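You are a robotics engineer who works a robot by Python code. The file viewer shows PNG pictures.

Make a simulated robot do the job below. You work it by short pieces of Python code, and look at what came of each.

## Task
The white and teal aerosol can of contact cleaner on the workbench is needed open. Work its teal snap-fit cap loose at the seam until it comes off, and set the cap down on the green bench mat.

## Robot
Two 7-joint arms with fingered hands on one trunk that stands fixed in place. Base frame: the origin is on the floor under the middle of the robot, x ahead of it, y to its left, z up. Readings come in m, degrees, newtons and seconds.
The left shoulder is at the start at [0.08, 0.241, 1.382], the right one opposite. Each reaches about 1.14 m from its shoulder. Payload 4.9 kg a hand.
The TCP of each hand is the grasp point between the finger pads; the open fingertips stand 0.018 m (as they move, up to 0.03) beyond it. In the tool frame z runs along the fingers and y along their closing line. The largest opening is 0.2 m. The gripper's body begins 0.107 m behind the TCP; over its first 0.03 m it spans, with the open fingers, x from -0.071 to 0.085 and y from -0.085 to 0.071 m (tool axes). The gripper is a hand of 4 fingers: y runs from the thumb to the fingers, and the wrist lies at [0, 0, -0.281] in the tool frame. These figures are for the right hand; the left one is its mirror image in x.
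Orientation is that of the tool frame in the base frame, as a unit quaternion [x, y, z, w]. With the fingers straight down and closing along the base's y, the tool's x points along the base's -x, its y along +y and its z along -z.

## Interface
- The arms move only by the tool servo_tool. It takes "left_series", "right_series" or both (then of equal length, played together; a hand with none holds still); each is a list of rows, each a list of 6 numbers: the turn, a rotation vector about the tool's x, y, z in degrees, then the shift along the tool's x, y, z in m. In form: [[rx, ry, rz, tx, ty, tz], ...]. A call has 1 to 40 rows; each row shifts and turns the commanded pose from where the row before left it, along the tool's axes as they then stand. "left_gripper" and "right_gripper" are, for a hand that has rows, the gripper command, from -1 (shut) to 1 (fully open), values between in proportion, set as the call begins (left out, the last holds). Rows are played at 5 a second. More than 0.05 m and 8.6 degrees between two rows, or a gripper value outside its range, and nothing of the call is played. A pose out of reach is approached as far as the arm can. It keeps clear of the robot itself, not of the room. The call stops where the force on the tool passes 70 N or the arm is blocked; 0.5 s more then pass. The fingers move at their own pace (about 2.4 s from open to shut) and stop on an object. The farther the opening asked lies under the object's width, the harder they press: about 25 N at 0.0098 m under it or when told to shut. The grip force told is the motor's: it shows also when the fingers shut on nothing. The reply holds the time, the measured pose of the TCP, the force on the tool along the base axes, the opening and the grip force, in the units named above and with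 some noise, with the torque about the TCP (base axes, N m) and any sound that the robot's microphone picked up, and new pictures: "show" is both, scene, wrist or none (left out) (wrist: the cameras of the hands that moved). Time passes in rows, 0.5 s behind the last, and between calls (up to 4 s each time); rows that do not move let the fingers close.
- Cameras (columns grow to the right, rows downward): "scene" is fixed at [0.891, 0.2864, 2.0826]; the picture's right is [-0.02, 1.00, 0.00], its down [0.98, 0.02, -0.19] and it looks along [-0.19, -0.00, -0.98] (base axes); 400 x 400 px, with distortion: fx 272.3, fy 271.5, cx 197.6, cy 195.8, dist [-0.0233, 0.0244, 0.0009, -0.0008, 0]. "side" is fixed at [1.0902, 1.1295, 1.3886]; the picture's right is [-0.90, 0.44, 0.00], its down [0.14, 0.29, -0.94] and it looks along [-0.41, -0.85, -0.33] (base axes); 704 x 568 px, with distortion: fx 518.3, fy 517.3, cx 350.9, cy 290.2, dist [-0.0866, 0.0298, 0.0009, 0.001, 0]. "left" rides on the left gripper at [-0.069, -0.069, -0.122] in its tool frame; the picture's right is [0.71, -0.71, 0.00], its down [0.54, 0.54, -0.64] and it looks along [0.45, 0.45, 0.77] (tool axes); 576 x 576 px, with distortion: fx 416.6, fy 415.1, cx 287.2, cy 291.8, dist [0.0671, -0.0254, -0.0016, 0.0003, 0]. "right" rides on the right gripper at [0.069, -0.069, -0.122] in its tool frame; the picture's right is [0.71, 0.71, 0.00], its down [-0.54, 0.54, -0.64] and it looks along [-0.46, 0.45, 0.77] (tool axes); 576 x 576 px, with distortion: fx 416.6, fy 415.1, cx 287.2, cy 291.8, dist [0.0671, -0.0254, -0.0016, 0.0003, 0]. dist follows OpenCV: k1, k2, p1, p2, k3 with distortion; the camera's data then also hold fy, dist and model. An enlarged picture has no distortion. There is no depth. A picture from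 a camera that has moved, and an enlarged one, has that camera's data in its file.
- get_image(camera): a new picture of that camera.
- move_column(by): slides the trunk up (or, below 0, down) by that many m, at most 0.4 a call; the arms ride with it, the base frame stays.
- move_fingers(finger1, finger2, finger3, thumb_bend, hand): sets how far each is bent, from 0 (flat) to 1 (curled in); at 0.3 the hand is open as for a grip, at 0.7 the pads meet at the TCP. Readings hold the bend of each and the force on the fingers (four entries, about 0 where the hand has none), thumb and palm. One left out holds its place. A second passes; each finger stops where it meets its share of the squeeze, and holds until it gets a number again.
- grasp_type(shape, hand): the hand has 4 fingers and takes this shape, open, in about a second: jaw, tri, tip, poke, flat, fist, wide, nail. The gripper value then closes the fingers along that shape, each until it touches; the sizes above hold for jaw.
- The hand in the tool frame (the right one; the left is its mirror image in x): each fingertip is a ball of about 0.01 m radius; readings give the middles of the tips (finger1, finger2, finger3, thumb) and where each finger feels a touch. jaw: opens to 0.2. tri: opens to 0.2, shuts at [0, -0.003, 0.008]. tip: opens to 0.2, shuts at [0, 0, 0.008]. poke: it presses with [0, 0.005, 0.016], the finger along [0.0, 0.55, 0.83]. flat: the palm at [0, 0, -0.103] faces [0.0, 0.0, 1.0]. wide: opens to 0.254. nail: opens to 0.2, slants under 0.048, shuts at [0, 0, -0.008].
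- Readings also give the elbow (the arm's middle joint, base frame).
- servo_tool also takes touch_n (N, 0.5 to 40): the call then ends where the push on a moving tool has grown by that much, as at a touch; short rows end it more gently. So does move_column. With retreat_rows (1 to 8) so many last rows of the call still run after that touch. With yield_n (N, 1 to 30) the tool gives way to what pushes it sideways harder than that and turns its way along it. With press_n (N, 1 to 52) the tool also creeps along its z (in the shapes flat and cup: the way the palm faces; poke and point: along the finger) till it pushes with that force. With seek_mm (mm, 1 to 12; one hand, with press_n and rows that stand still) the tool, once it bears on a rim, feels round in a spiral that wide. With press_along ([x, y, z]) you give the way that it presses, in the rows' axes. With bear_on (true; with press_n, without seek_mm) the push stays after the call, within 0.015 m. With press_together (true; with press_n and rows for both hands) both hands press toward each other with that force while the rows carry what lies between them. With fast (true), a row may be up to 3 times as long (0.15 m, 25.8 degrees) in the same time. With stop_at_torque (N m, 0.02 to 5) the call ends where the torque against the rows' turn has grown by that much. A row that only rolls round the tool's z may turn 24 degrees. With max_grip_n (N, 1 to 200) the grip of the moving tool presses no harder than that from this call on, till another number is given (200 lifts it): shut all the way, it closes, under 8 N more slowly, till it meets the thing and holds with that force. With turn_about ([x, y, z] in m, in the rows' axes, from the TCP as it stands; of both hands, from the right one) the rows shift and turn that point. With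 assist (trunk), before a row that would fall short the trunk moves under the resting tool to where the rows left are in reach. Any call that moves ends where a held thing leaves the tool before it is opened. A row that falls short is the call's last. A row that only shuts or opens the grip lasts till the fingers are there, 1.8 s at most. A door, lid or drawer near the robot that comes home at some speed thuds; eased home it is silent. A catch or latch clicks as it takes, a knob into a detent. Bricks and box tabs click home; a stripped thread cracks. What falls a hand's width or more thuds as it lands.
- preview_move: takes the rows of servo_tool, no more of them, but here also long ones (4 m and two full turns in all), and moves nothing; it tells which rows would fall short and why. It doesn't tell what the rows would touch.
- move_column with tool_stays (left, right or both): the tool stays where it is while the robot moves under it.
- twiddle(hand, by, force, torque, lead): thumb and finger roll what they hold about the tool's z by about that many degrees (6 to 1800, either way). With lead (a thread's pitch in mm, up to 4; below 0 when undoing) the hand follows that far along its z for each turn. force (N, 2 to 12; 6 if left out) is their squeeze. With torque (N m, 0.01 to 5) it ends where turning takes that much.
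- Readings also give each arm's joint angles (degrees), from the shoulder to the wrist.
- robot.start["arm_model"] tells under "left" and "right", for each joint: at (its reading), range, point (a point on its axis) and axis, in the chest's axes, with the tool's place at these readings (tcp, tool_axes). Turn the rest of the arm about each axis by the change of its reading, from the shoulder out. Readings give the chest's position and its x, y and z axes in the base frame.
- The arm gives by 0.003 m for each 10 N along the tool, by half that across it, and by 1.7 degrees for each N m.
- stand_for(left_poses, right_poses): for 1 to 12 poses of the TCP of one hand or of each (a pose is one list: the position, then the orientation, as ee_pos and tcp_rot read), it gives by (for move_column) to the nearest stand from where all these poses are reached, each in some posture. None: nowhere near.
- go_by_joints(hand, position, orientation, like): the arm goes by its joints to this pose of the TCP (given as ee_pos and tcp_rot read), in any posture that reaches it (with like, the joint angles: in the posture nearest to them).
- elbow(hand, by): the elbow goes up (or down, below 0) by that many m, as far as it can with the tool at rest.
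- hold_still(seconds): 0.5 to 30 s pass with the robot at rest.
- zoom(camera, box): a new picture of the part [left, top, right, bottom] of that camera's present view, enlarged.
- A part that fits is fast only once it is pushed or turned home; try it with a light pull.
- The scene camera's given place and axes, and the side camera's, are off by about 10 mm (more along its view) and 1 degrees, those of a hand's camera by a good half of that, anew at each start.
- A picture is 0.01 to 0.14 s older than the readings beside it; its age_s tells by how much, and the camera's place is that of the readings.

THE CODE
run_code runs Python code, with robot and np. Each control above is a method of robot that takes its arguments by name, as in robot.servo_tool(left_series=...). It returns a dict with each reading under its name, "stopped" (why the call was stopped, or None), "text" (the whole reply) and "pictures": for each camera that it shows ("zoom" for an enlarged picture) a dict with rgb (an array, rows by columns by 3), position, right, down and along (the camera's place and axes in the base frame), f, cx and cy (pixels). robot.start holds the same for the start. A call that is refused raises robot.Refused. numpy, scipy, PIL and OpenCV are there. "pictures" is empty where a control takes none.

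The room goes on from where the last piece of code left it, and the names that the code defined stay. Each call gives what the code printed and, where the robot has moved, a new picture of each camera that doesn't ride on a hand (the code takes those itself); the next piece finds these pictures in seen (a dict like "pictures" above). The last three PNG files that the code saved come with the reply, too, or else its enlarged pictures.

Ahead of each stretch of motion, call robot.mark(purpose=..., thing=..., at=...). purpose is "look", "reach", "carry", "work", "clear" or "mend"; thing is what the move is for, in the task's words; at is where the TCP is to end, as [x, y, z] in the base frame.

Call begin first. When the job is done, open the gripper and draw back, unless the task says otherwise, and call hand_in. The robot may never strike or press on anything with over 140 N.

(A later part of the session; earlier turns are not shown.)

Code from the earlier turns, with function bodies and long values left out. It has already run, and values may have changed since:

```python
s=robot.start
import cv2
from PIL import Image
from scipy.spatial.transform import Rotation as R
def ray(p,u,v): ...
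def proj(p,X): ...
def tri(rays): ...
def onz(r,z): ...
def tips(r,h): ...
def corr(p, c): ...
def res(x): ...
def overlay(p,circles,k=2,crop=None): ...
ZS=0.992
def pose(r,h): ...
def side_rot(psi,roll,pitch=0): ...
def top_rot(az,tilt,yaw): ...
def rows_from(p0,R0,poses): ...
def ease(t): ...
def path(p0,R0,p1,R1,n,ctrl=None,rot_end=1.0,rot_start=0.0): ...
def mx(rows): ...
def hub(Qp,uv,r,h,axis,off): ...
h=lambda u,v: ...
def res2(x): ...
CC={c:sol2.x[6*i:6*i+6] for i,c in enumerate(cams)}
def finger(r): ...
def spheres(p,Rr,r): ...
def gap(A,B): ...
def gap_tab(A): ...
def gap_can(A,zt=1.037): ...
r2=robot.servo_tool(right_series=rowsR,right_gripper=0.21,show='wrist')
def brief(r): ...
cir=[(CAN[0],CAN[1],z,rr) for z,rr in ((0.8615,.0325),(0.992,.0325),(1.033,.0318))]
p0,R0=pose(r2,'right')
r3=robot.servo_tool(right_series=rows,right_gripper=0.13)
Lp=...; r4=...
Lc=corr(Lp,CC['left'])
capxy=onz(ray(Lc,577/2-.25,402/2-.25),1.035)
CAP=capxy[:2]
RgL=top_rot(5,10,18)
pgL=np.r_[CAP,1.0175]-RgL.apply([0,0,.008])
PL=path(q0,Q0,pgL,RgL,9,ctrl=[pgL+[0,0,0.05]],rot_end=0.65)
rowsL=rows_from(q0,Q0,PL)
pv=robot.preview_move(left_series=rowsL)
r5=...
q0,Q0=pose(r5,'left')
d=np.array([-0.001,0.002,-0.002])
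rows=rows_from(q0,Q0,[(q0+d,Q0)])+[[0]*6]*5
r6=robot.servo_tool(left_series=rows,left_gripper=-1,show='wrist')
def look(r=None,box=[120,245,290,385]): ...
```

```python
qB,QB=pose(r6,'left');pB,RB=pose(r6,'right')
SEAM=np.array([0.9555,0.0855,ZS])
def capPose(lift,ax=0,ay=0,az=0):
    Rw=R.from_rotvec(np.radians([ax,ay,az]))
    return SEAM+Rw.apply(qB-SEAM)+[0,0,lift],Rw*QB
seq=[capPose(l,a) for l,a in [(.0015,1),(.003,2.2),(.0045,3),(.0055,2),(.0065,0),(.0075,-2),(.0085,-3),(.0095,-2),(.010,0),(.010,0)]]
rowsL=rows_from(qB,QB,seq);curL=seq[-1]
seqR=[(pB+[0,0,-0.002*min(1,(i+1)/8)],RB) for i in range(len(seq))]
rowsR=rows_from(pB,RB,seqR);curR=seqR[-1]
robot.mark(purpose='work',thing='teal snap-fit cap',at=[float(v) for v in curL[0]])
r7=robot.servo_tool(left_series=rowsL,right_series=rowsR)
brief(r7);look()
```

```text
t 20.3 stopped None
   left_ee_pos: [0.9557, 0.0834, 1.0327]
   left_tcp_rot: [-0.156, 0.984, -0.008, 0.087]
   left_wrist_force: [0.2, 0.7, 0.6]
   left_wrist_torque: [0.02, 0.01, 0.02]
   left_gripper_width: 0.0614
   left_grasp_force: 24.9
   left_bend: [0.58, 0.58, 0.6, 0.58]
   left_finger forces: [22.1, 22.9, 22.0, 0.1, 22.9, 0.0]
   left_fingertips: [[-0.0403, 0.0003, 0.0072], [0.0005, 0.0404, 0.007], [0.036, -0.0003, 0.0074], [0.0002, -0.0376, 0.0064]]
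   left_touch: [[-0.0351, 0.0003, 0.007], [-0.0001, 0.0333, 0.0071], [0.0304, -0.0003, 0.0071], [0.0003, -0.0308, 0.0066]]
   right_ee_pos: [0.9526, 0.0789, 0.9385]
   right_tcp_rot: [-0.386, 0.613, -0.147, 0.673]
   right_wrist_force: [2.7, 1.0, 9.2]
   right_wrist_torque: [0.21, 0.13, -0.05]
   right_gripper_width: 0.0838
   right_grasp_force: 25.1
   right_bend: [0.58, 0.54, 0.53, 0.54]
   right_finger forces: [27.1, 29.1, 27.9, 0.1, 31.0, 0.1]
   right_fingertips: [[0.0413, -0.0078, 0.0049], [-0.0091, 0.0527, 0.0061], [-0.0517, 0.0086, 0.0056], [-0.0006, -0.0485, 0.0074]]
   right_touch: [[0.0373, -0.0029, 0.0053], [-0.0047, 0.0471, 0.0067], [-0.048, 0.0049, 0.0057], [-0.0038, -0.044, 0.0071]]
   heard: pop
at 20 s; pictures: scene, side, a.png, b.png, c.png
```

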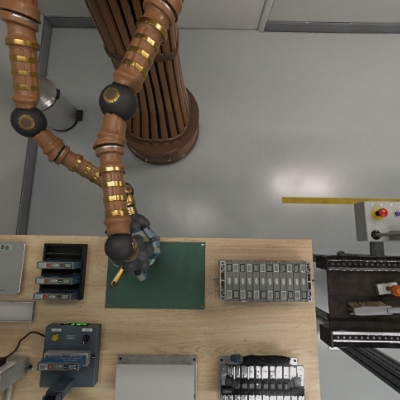

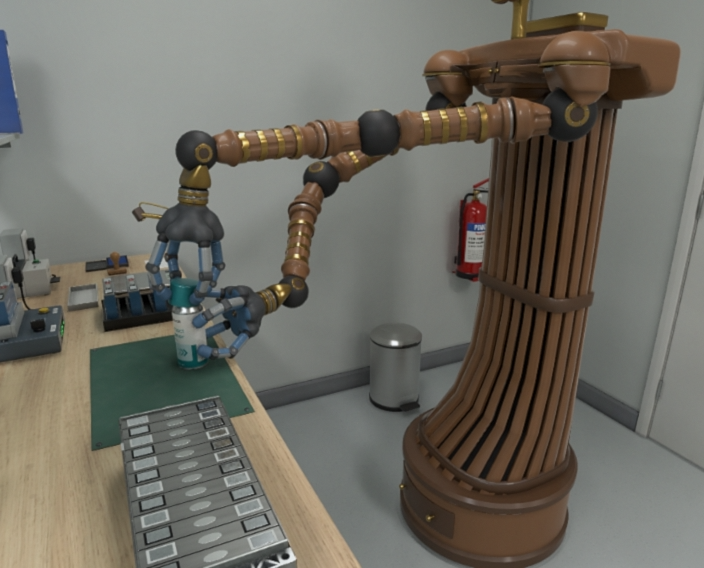

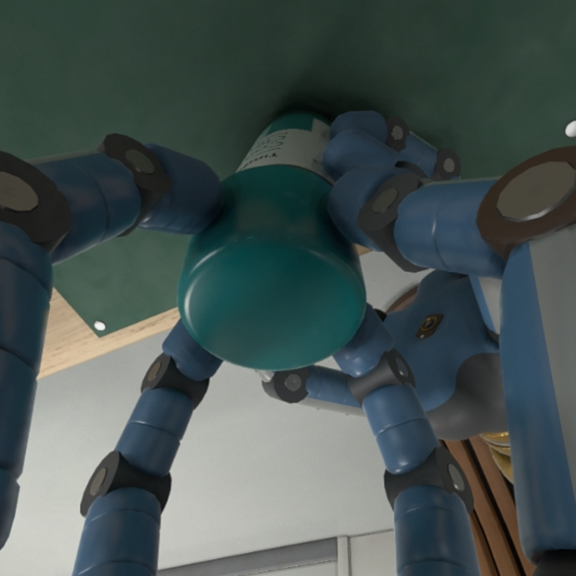

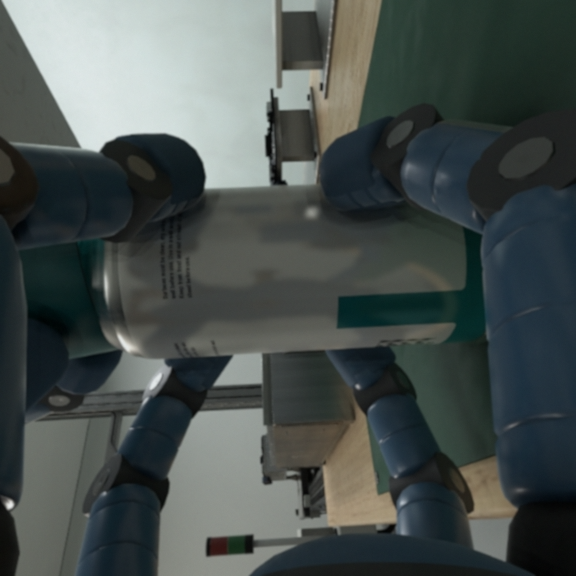

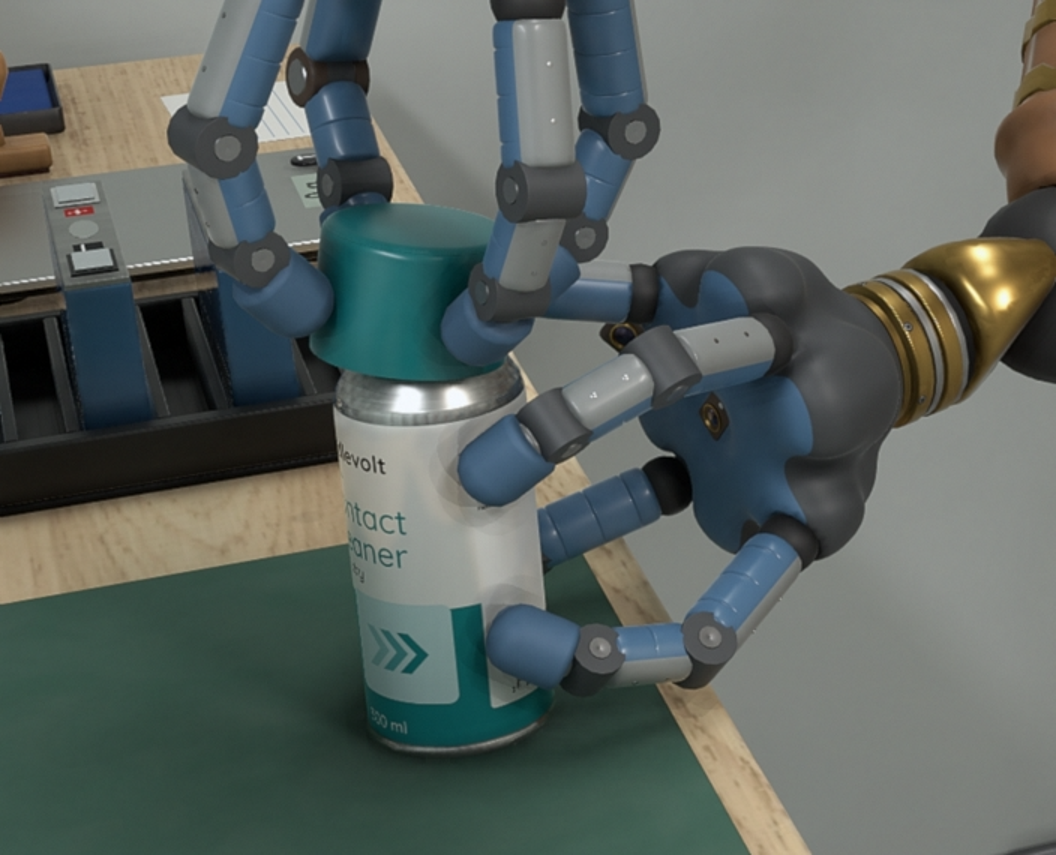

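```python
zc=robot.zoom(camera='side',box=[150,262,225,322])['pictures']['zoom'];zl=robot.zoom(camera='left',box=[150,140,400,390])['pictures']['zoom']
Sc=corr(zc,CC['side']);Lc=corr(zl,CC['left'])
def ov3(p,c,n,k=1,rings=((0,.0327),(.040,.0318),(.0445,.027))):
    im=cv2.resize(p['rgb'],None,fx=k,fy=k,interpolation=cv2.INTER_CUBIC).copy()
    n=np.array(n)/np.linalg.norm(n);a=np.cross(n,[0,1,0]);a/=np.linalg.norm(a);b=np.cross(n,a)
    t=np.linspace(0,2*np.pi,72)[:,None]
    for hh,rr in rings:
        for u,v in proj(p,c+n*hh+rr*(np.cos(t)*a+np.sin(t)*b)): cv2.circle(im,(int(round((u+.5)*k-.5)),int(round((v+.5)*k-.5))),1,(255,0,0),-1)
    return Image.fromarray(im)
q7,Q7=pose(r7,'left')
n0=-Q7.apply([0,0,1]);c0=q7+Q7.apply([-0.002,0.0014,0.007+0.022])
ov3(Sc,c0,n0,2).save('a.png');ov3(Lc,c0,n0,2).save('b.png');print(c0,n0)
```

```text
[0.96218116 0.08567888 1.00441995] [-0.17367292 -0.01139744  0.98473743]
at 20 s; pictures: a.png, b.png
```

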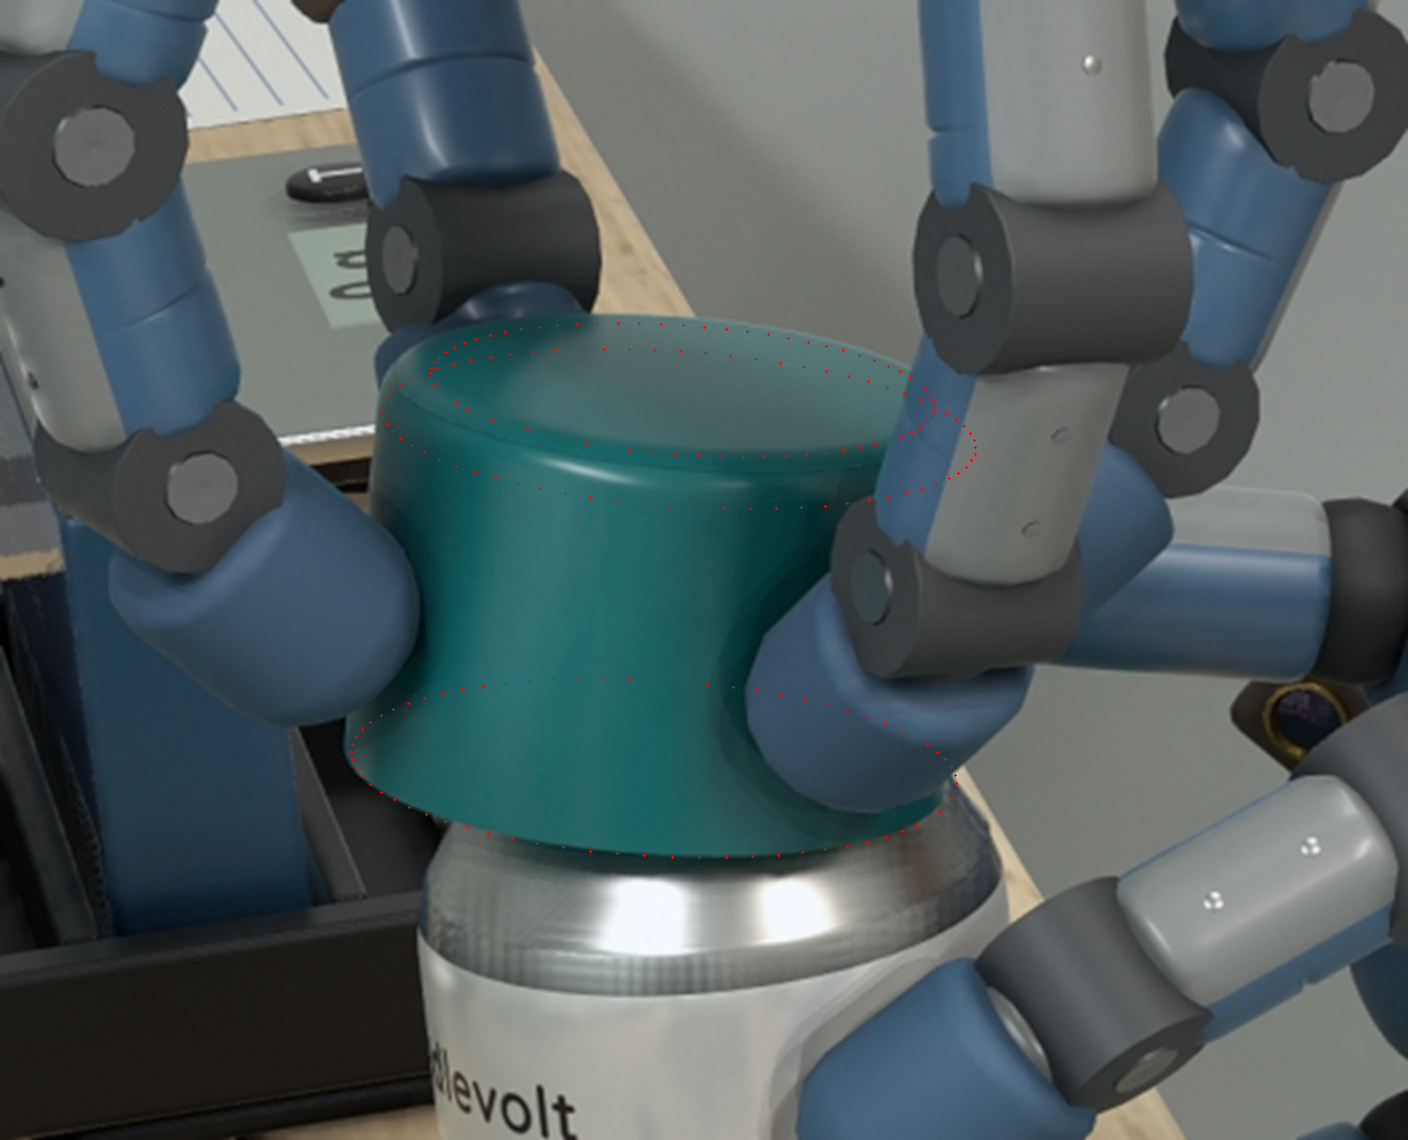

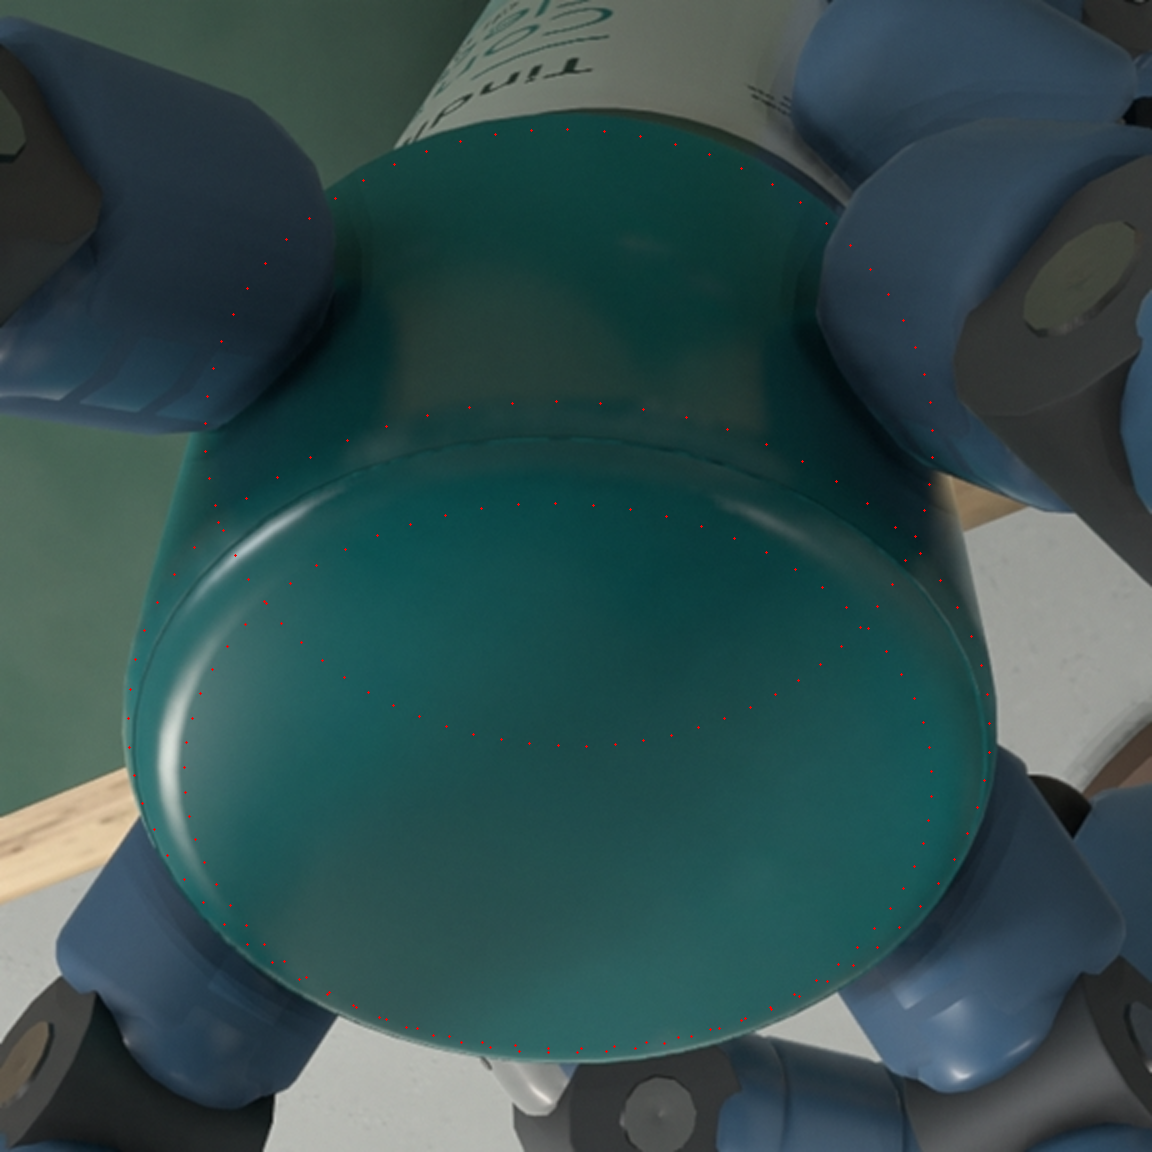

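```python
am=s['arm_model']
def fk(hd,q):
    m=am[hd];P=np.array(m['tcp']);M=R.identity()
    for i in range(6,-1,-1):
        Rj=R.from_rotvec(np.array(m['axis'][i])*np.radians(q[i]-m['at'][i]));pt=np.array(m['point'][i])
        P=pt+Rj.apply(P-pt);M=Rj*M
    return P,M*R.from_matrix(np.array(m['tool_axes']).T)
q=list(r7['left_joint angles'])
for e in (2,10,15,20,25,30,35,40):
    q[3]=e;P,M=fk('left',q);print(e,np.linalg.norm(P-M.apply([0,0,.281])-am['left']['point'][1]).round(4))
Qv=top_rot(0,0,18)
for x in (0.935,0.945,0.955,0.965):
    tgt=np.array([x,0.235,0.889]);
    print(x,robot.stand_for(left_poses=[[float(v) for v in np.r_[tgt,Qv.as_quat()]]])['text'])
    for z in (1.06,0.889):
        tgt[2]=z
        print('   ',z,robot.preview_move(left_series=rows_from(q7,Q7,path(q7,Q7,tgt,Qv,8)))['text'].split('left fingertips')[0])
```

```text
2 0.8612
10 0.8639
15 0.8634
20 0.8613
25 0.8575
30 0.8521
35 0.8451
40 0.8365
0.935 by: None
    1.06 every row is in reach

    0.889 left hand would fall short: row 6, 7 (row 6: the arm is stretched; short by 0.014 m and 1.0 degrees; the last pose is in reach with the trunk moved by -0.1 m; with assist the robot looks for a place from which the rows are in reach)

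0.945 by: None
    1.06 every row is in reach

    0.889 left hand would fall short: row 5, 6, 7 (row 5: the arm is stretched; short by 0.009 m and 0.0 degrees; the last pose is in reach with the trunk moved by -0.15 m; with assist the robot looks for a place from which the rows are in reach)

0.955 by: None
    1.06 left hand would fall short: row 7 (row 7: the arm is stretched; short by 0.017 m and 1.0 degrees; no clear posture reaches the last pose from here; it does with the tool turned by [9.0, -29.0, 0.0] degrees about the base axes; with assist the robot looks for a place from which the rows are in reach)

    0.889 left hand would fall short: row 5, 6, 7 (row 5: the arm is stretched; short by 0.031 m and 1.0 degrees; no clear posture reaches the last pose from here; it does with the tool turned by [9.0, -29.0, 0.0] degrees about the base axes; with assist the robot looks for a place from which the rows are in reach)

0.965 by: None
    1.06 left hand would fall short: row 6, 7 (row 6: the arm is stretched; short by 0.025 m and 2.0 degrees; no clear posture reaches the last pose from here; it does with the tool turned by [9.0, -29.0, 0.0] degrees about the base axes; with assist the robot looks for a place from which the rows are in reach)

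    0.889 left hand would fall short: row 4, 5, 6, 7, 8 (row 4: the arm is stretched; short by 0.01 m and 1.0 degrees; no clear posture reaches the last pose from here; it does with the tool turned by [9.0, -29.0, 0.0] degrees about the base axes; with assist the robot looks for a place from which the rows are in reach)
at 20 s; pictures: scene, side
```

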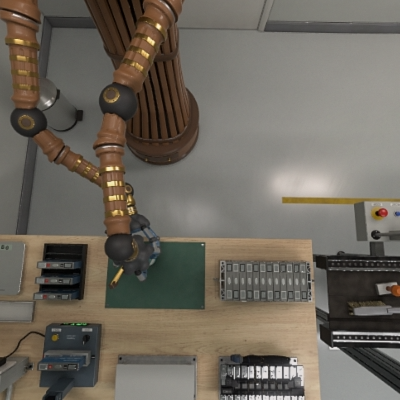

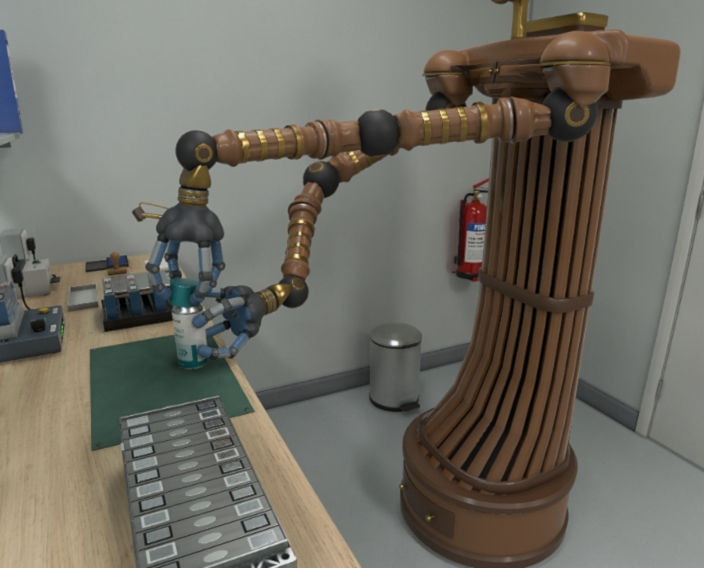

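```python
Qv=top_rot(0,0.7,18)
hov=np.array([0.936,0.24,1.032])
PL=path(q7,Q7,hov,Qv,16,ctrl=[q7+[0,0,0.075],q7+[-0.002,0,0.10],np.array([0.937,0.24,1.11])],rot_start=0.35,rot_end=0.95)
for p,Rr in PL:
    rim=p+Rr.apply([-.002,.0014,.029]);print(p.round(3),'rim',rim.round(3),'wrist %.3f'%np.linalg.norm(p-Rr.apply([0,0,.281])-[0.081,0.24,1.383]),'fingers-can %.3f'%gap_can(spheres(p,Rr,.04),1.034))
rowsL=rows_from(q7,Q7,PL);print(mx(rowsL))
p7,R7=pose(r7,'right')
rowsR=rows_from(p7,R7,[(p7+np.array([0.0005,0,0.0035])*ease((i+1)/16),R7) for i in range(16)])
print(robot.preview_move(left_series=rowsL,right_series=rowsR)['text'])
```

```text
[0.956 0.083 1.036] rim [0.962 0.086 1.008] wrist 0.844 fingers-can -0.006
[0.956 0.083 1.045] rim [0.962 0.086 1.017] wrist 0.843 fingers-can -0.004
[0.956 0.084 1.058] rim [0.962 0.086 1.03 ] wrist 0.842 fingers-can 0.001
[0.955 0.086 1.072] rim [0.962 0.088 1.044] wrist 0.841 fingers-can 0.014
[0.955 0.09  1.086] rim [0.961 0.092 1.058] wrist 0.839 fingers-can 0.027
[0.953 0.099 1.098] rim [0.96  0.101 1.069] wrist 0.836 fingers-can 0.039
[0.951 0.113 1.105] rim [0.958 0.115 1.077] wrist 0.835 fingers-can 0.048
[0.949 0.132 1.108] rim [0.955 0.135 1.08 ] wrist 0.834 fingers-can 0.055
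[0.946 0.156 1.106] rim [0.951 0.158 1.077] wrist 0.834 fingers-can 0.054
[0.943 0.181 1.098] rim [0.948 0.183 1.07 ] wrist 0.835 fingers-can 0.052
[0.941 0.204 1.087] rim [0.944 0.206 1.058] wrist 0.839 fingers-can 0.056
[0.938 0.222 1.073] rim [0.942 0.224 1.044] wrist 0.843 fingers-can 0.056
[0.937 0.233 1.058] rim [0.94  0.235 1.029] wrist 0.848 fingers-can 0.055
[0.936 0.238 1.045] rim [0.938 0.24  1.016] wrist 0.852 fingers-can 0.055
[0.936 0.24  1.035] rim [0.938 0.242 1.006] wrist 0.854 fingers-can 0.054
[0.936 0.24  1.032] rim [0.938 0.242 1.003] wrist 0.854 fingers-can 0.053
(np.float64(1.45), np.float64(0.0262))
every row is in reach
left fingertips at the last pose, as now bent (base frame): [[0.974, 0.253, 1.025], [0.923, 0.279, 1.024], [0.901, 0.23, 1.024], [0.946, 0.205, 1.025]]
right fingertips at the last pose, as now bent (base frame): [[0.966, 0.048, 0.914], [0.94, 0.121, 0.907], [0.943, 0.122, 0.968], [0.97, 0.05, 0.971]]
at 20 s; pictures: scene, side
```

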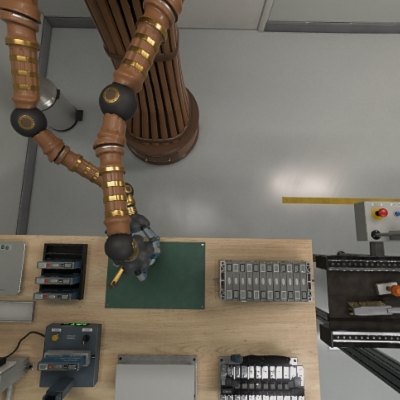

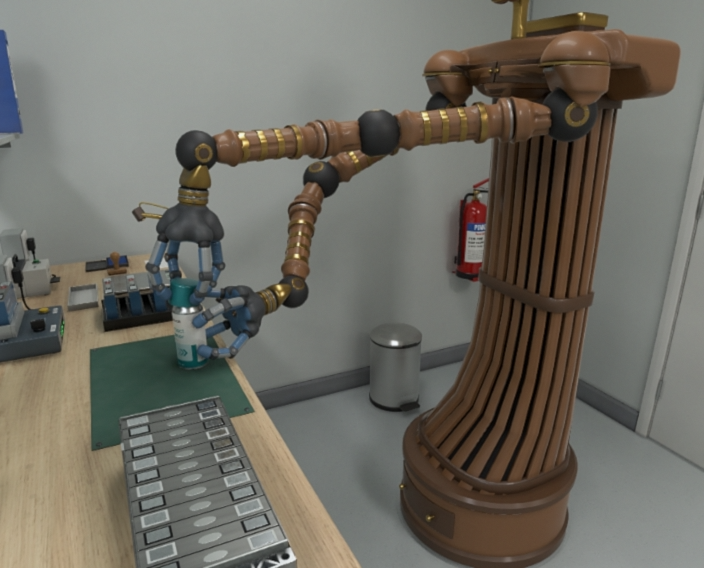

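```python
robot.mark(purpose='carry',thing='teal snap-fit cap',at=[float(v) for v in hov])
r8=robot.servo_tool(left_series=rowsL,right_series=rowsR)
brief(r8);print(r8['left_joint angles']);look(box=[130,250,300,390])
```

```text
t 24.7 stopped None
   left_ee_pos: [0.9349, 0.2396, 1.0337]
   left_tcp_rot: [-0.156, 0.988, -0.002, 0.008]
   left_wrist_force: [-0.4, -0.7, 0.2]
   left_wrist_torque: [-0.02, 0.01, 0.01]
   left_gripper_width: 0.0617
   left_grasp_force: 25.1
   left_bend: [0.58, 0.58, 0.6, 0.58]
   left_finger forces: [22.4, 22.2, 21.5, 0.0, 23.2, 0.1]
   left_fingertips: [[-0.0412, -0.0014, 0.0069], [0.0005, 0.0404, 0.007], [0.036, -0.0003, 0.0074], [0.0002, -0.0376, 0.0064]]
   left_touch: [[-0.0344, -0.0006, 0.0069], [0.0001, 0.0343, 0.0067], [0.0292, 0.0003, 0.0073], [0.0002, -0.0311, 0.0079]]
   right_ee_pos: [0.9508, 0.08, 0.94]
   right_tcp_rot: [-0.389, 0.613, -0.148, 0.672]
   right_wrist_force: [-0.2, 0.2, 3.3]
   right_wrist_torque: [0.1, 0.04, -0.03]
   right_gripper_width: 0.0842
   right_grasp_force: 25.3
   right_bend: [0.58, 0.54, 0.53, 0.54]
   right_finger forces: [27.7, 29.6, 29.0, 0.0, 31.2, 0.1]
   right_fingertips: [[0.0415, -0.0083, 0.0043], [-0.0083, 0.0526, 0.0062], [-0.0517, 0.0086, 0.0056], [-0.0006, -0.0485, 0.0074]]
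   right_touch: [[0.0367, -0.0026, 0.0045], [-0.0042, 0.0471, 0.0059], [-0.0478, 0.0044, 0.0065], [-0.0041, -0.0445, 0.0068]]
[-16.7, 83.7, 84.3, 34.7, -81.3, -87.0, 90.0]
at 25 s; pictures: scene, side, a.png, b.png, c.png
```

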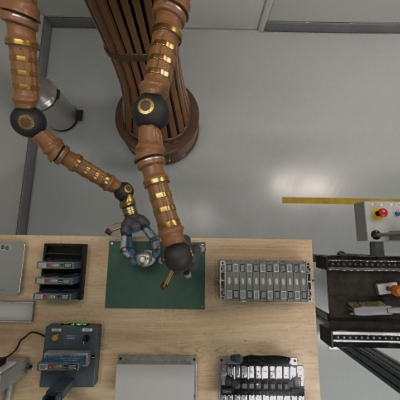

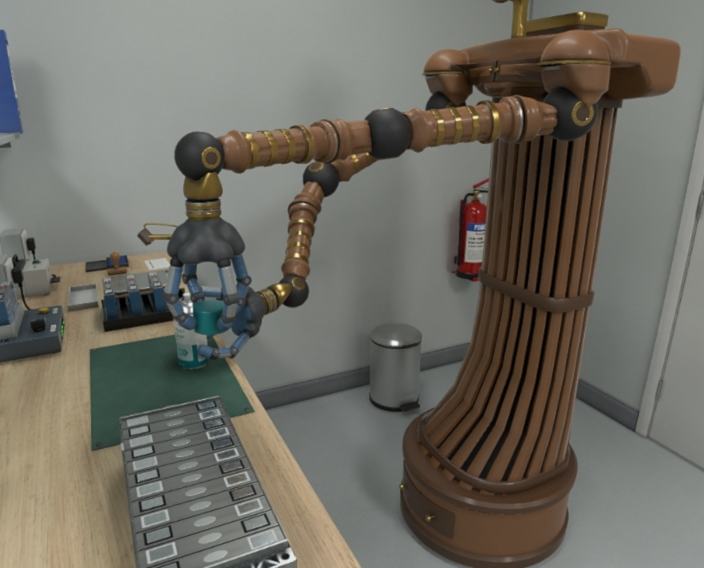

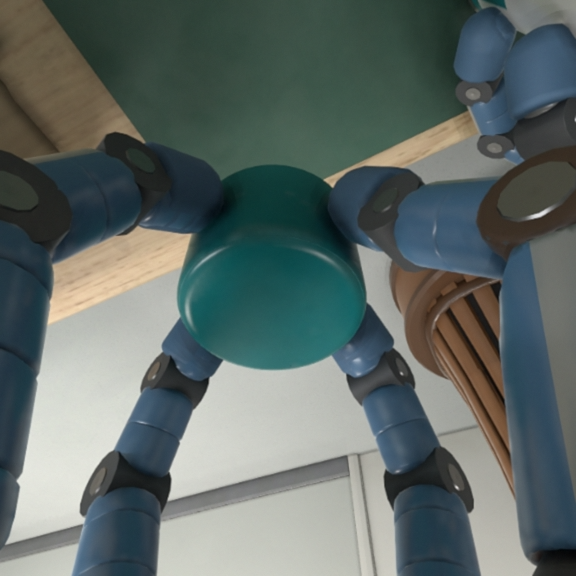

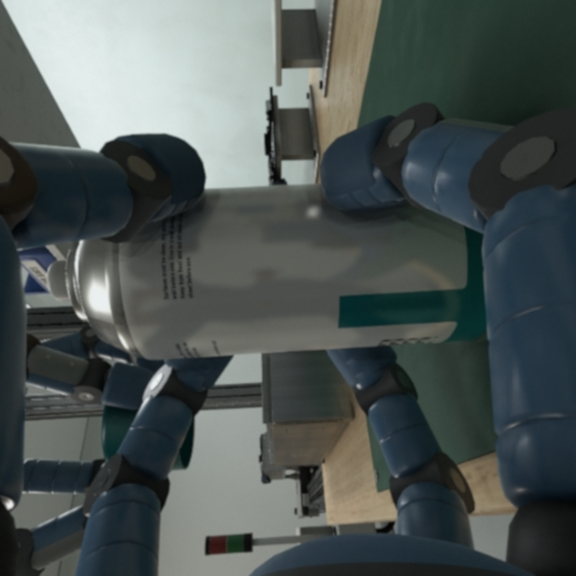

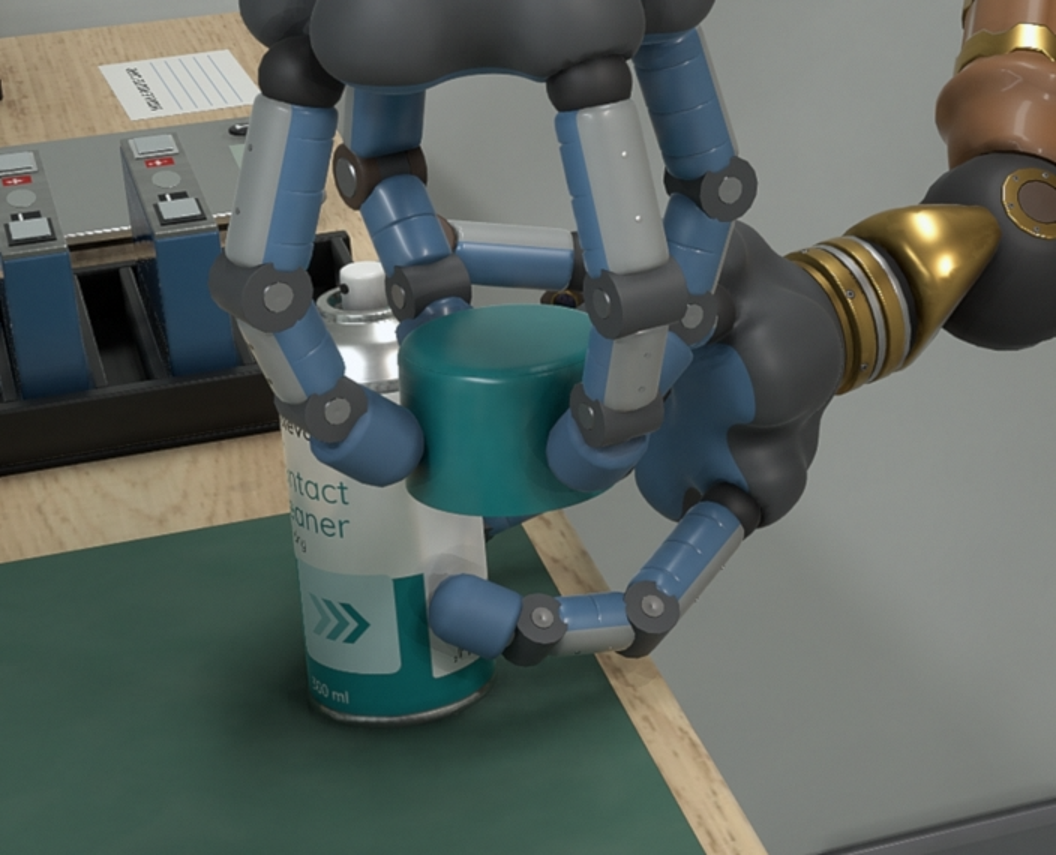

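```python
p8,R8=pose(r8,'right')
back=np.array([np.cos(np.radians(20)),np.sin(np.radians(20)),0])
a=p8+[0,0,0.0015]
end=a-0.20*back+[0,-0.02,0.07]
PR=path(a,R8,end,R8,11,ctrl=[a-0.11*back+[0,0,0.008]])
print([round(gap_can(spheres(p,Rr,.071)),4) for p,Rr in PR])
rowsB=rows_from(a,R8,PR);print(mx(rowsB))
robot.mark(purpose='clear',thing='aerosol can of contact cleaner',at=[float(v) for v in end])
r9=robot.servo_tool(right_series=rows_from(p8,R8,[(p8,R8),(p8,R8),(a,R8)]),right_gripper=0.23)
brief(r9)
if r9['stopped'] is None and max(r9['right_finger forces'])<1 and r9['right_gripper_width']>0.112:
    r10=robot.servo_tool(right_series=rowsB)
    brief(r10);print(tips(r10,'right').round(3))
look(box=[130,250,300,390])
```

```text
[np.float64(0.0063), np.float64(0.0089), np.float64(0.0184), np.float64(0.0356), np.float64(0.0581), np.float64(0.0828), np.float64(0.1073), np.float64(0.1294), np.float64(0.1478), np.float64(0.1604), np.float64(0.1651)]
(np.float64(0.0), np.float64(0.0298))
t 27.4 stopped None
   left_ee_pos: [0.935, 0.2396, 1.0334]
   left_tcp_rot: [-0.155, 0.988, -0.001, 0.007]
   left_wrist_force: [0.5, 0.3, -0.2]
   left_wrist_torque: [-0.03, 0.02, -0.01]
   left_gripper_width: 0.0617
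   left_grasp_force: 24.8
   left_bend: [0.58, 0.58, 0.6, 0.58]
   left_finger forces: [21.2, 22.2, 22.2, 0.1, 23.2, 0.0]
   left_fingertips: [[-0.0412, -0.0014, 0.0069], [0.0005, 0.0404, 0.007], [0.0363, -0.0016, 0.0074], [0.0002, -0.0385, 0.007]]
   left_touch: [[-0.0351, -0.0011, 0.0072], [-0.0003, 0.0338, 0.0067], [0.0295, -0.0007, 0.0072], [0.0003, -0.0312, 0.0069]]
   right_ee_pos: [0.9492, 0.0786, 0.9395]
   right_tcp_rot: [-0.39, 0.612, -0.148, 0.672]
   right_wrist_force: [-0.6, 0.3, 0.2]
   right_wrist_torque: [-0.01, -0.02, -0.02]
   right_gripper_width: 0.1235
   right_grasp_force: 0.1
   right_bend: [0.45, 0.45, 0.45, 0.45]
   right_finger forces: [0.0, 0.1, 0.0, 0.0, 0.1, 0.0]
   right_fingertips: [[0.0707, -0.0009, 0.0077], [-0.0002, 0.0706, 0.0083], [-0.0707, -0.0001, 0.0077], [0.0009, -0.0719, 0.0082]]
t 30.6 stopped None
   left_ee_pos: [0.9353, 0.2389, 1.032]
   left_tcp_rot: [-0.154, 0.988, -0.001, 0.006]
   left_wrist_force: [0.5, 0.4, -0.2]
   left_wrist_torque: [0.0, 0.0, -0.02]
   left_gripper_width: 0.0612
   left_grasp_force: 25.3
   left_bend: [0.58, 0.58, 0.6, 0.58]
   left_finger forces: [21.9, 22.5, 21.5, 0.0, 23.7, 0.1]
   left_fingertips: [[-0.0412, -0.0014, 0.0069], [0.0005, 0.0404, 0.007], [0.0363, -0.0004, 0.0072], [0.0003, -0.037, 0.0064]]
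   left_touch: [[-0.0346, -0.0005, 0.0068], [-0.0005, 0.0333, 0.0065], [0.0295, 0.0002, 0.0072], [-0.0006, -0.0308, 0.007]]
   right_ee_pos: [0.7618, -0.0094, 1.0088]
   right_tcp_rot: [-0.39, 0.612, -0.148, 0.672]
   right_wrist_force: [-0.1, 0.1, 0.1]
   right_wrist_torque: [-0.04, -0.01, -0.01]
   right_gripper_width: 0.1235
   right_grasp_force: 0.1
   right_bend: [0.45, 0.45, 0.45, 0.45]
   right_finger forces: [0.0, 0.0, 0.0, 0.0, 0.0, 0.0]
   right_fingertips: [[0.0707, -0.0009, 0.0077], [-0.0002, 0.0706, 0.0083], [-0.0707, -0.0001, 0.0077], [0.0009, -0.0719, 0.0082]]
[[ 0.784 -0.055  0.959]
 [ 0.75   0.04   0.959]
 [ 0.754  0.041  1.058]
 [ 0.79  -0.054  1.058]]
at 31 s; pictures: scene, side, a.png, b.png, c.png
```

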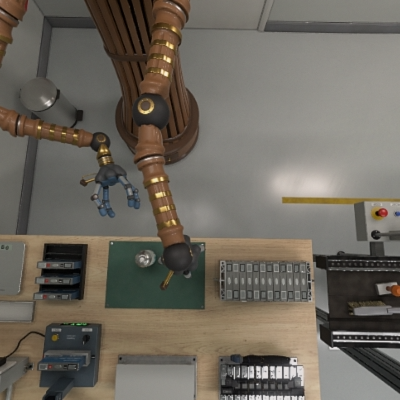

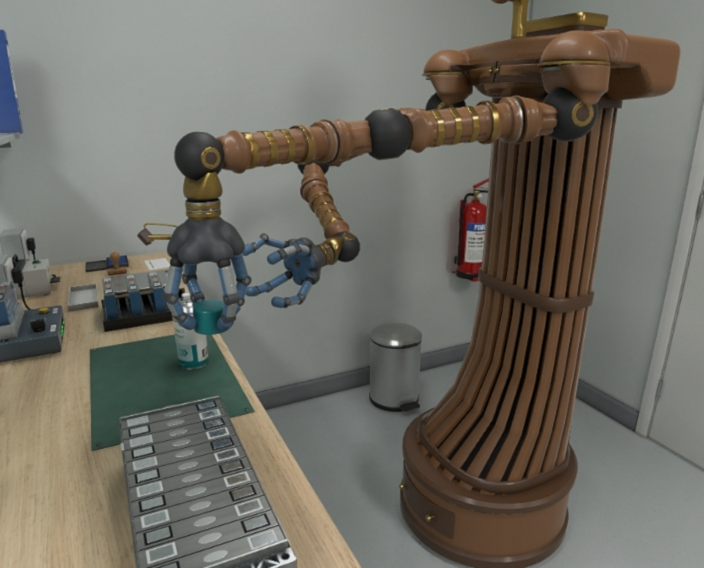

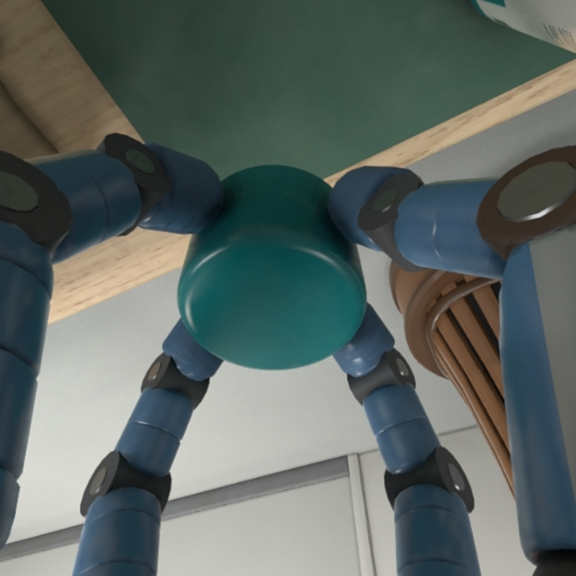

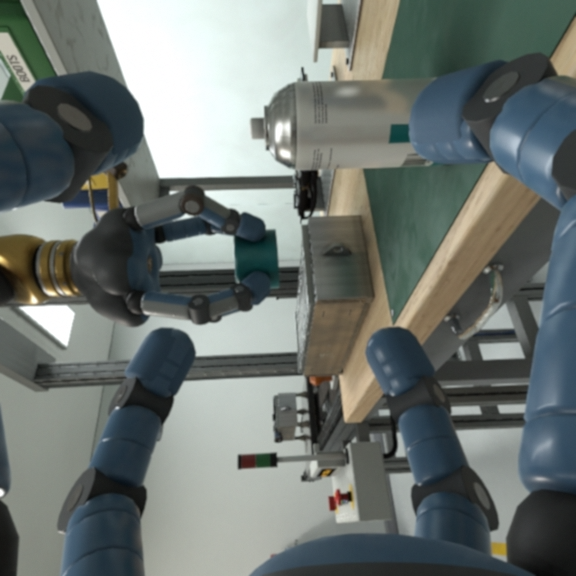

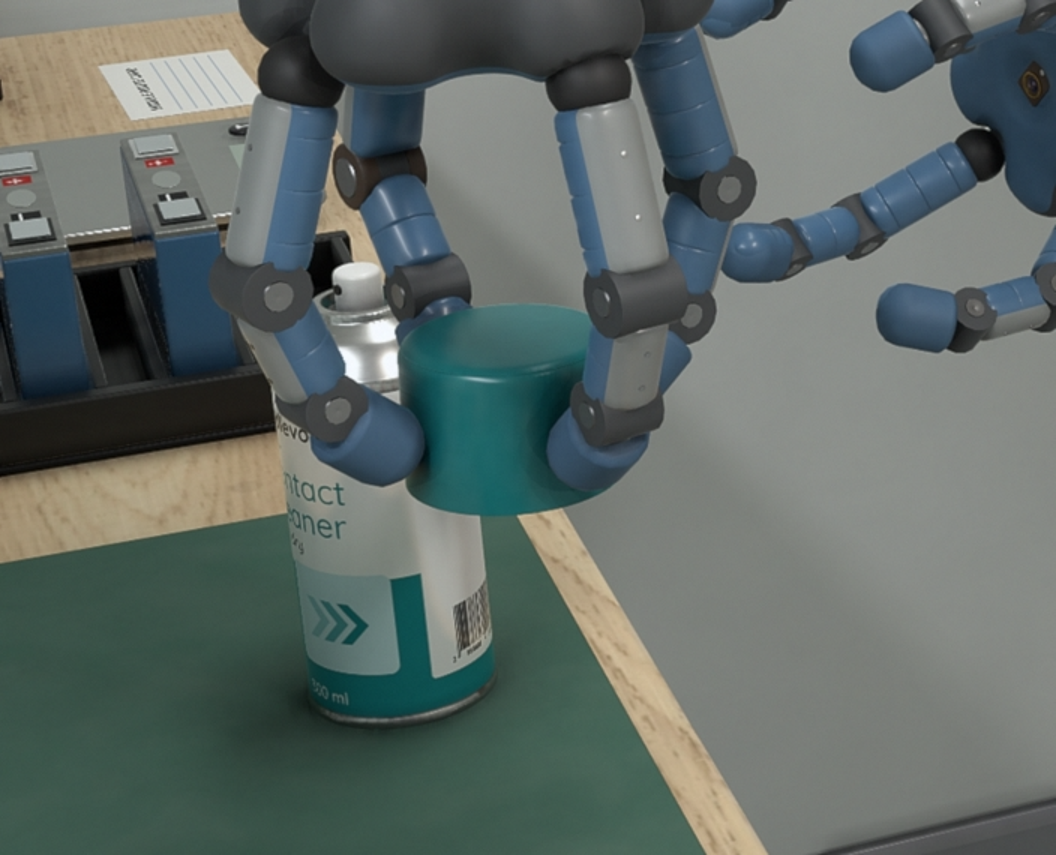

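```python
robot.mark(purpose='carry',thing='teal snap-fit cap',at=[0.936,0.239,0.889])
r11=robot.move_column(by=-0.13)
brief(r11)
q11,Q11=pose(r11,'left')
if r11['stopped'] is None:
    dz=q11[2]-0.884
    n=int(np.ceil(dz/0.003))
    rows=rows_from(q11,Q11,[(q11+[0,0,-dz*(i+1)/n],Q11) for i in range(n)])
    r12=robot.servo_tool(left_series=rows,touch_n=2.5)
    brief(r12)
look(box=[130,280,300,420])
```

```text
t 32.8 stopped None
   left_ee_pos: [0.9355, 0.2404, 0.9042]
   left_tcp_rot: [-0.156, 0.988, -0.001, 0.006]
   left_wrist_force: [-0.1, -0.7, -0.7]
   left_wrist_torque: [0.03, -0.02, 0.0]
   left_gripper_width: 0.0611
   left_grasp_force: 24.7
   left_bend: [0.58, 0.58, 0.6, 0.58]
   left_finger forces: [22.2, 22.4, 21.0, 0.1, 23.6, 0.0]
   left_fingertips: [[-0.0412, -0.0014, 0.0069], [0.0005, 0.0404, 0.007], [0.0363, -0.0004, 0.0072], [0.0003, -0.037, 0.0064]]
   left_touch: [[-0.0341, -0.0005, 0.0067], [0.0002, 0.0341, 0.0067], [0.0301, 0.0002, 0.0073], [0.0002, -0.0302, 0.0066]]
   right_ee_pos: [0.7629, -0.01, 0.8795]
   right_tcp_rot: [-0.39, 0.612, -0.148, 0.672]
   right_wrist_force: [0.0, 0.3, -0.4]
   right_wrist_torque: [-0.01, -0.01, 0.03]
   right_gripper_width: 0.1235
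   right_grasp_force: 0.0
   right_bend: [0.45, 0.45, 0.45, 0.45]
   right_finger forces: [0.0, 0.0, 0.1, 0.0, 0.0, 0.1]
   right_fingertips: [[0.0707, -0.0009, 0.0077], [-0.0002, 0.0706, 0.0083], [-0.0707, -0.0001, 0.0077], [0.0009, -0.0719, 0.0082]]
t 34.4 stopped stopped in row 6 (left hand): the force on the tool changed by as much as was asked; the commanded pose now lies on the row's line, as far along as the tool got
   left_ee_pos: [0.9328, 0.2403, 0.892]
   left_tcp_rot: [-0.156, 0.988, -0.001, 0.003]
   left_wrist_force: [0.0, -0.7, 0.8]
   left_wrist_torque: [0.02, 0.04, 0.04]
   left_gripper_width: 0.0611
   left_grasp_force: 25.2
   left_bend: [0.58, 0.58, 0.6, 0.58]
   left_finger forces: [22.2, 23.0, 21.1, 0.0, 24.0, 0.1]
   left_fingertips: [[-0.0412, -0.0014, 0.0069], [0.0005, 0.0404, 0.007], [0.0363, -0.0004, 0.0072], [0.0003, -0.037, 0.0064]]
   left_touch: [[-0.035, -0.0002, 0.0079], [0.0004, 0.0335, 0.0075], [0.0304, 0.0003, 0.0066], [-0.0002, -0.031, 0.0065]]
   right_ee_pos: [0.7623, -0.0088, 0.8781]
   right_tcp_rot: [-0.39, 0.612, -0.148, 0.672]
   right_wrist_force: [0.3, -0.4, 0.9]
   right_wrist_torque: [0.0, 0.02, 0.03]
   right_gripper_width: 0.1235
   right_grasp_force: 0.0
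   right_bend: [0.45, 0.45, 0.45, 0.45]
   right_finger forces: [0.0, 0.0, 0.0, 0.0, 0.0, 0.0]
   right_fingertips: [[0.0707, -0.0009, 0.0077], [-0.0002, 0.0706, 0.0083], [-0.0707, -0.0001, 0.0077], [0.0009, -0.0719, 0.0082]]
   stopped in row 6 (left hand): the force on the tool changed by as much as was asked; the commanded pose now lies on the row's line, as far along as the tool got
at 34 s; pictures: scene, side, a.png, b.png, c.png
```

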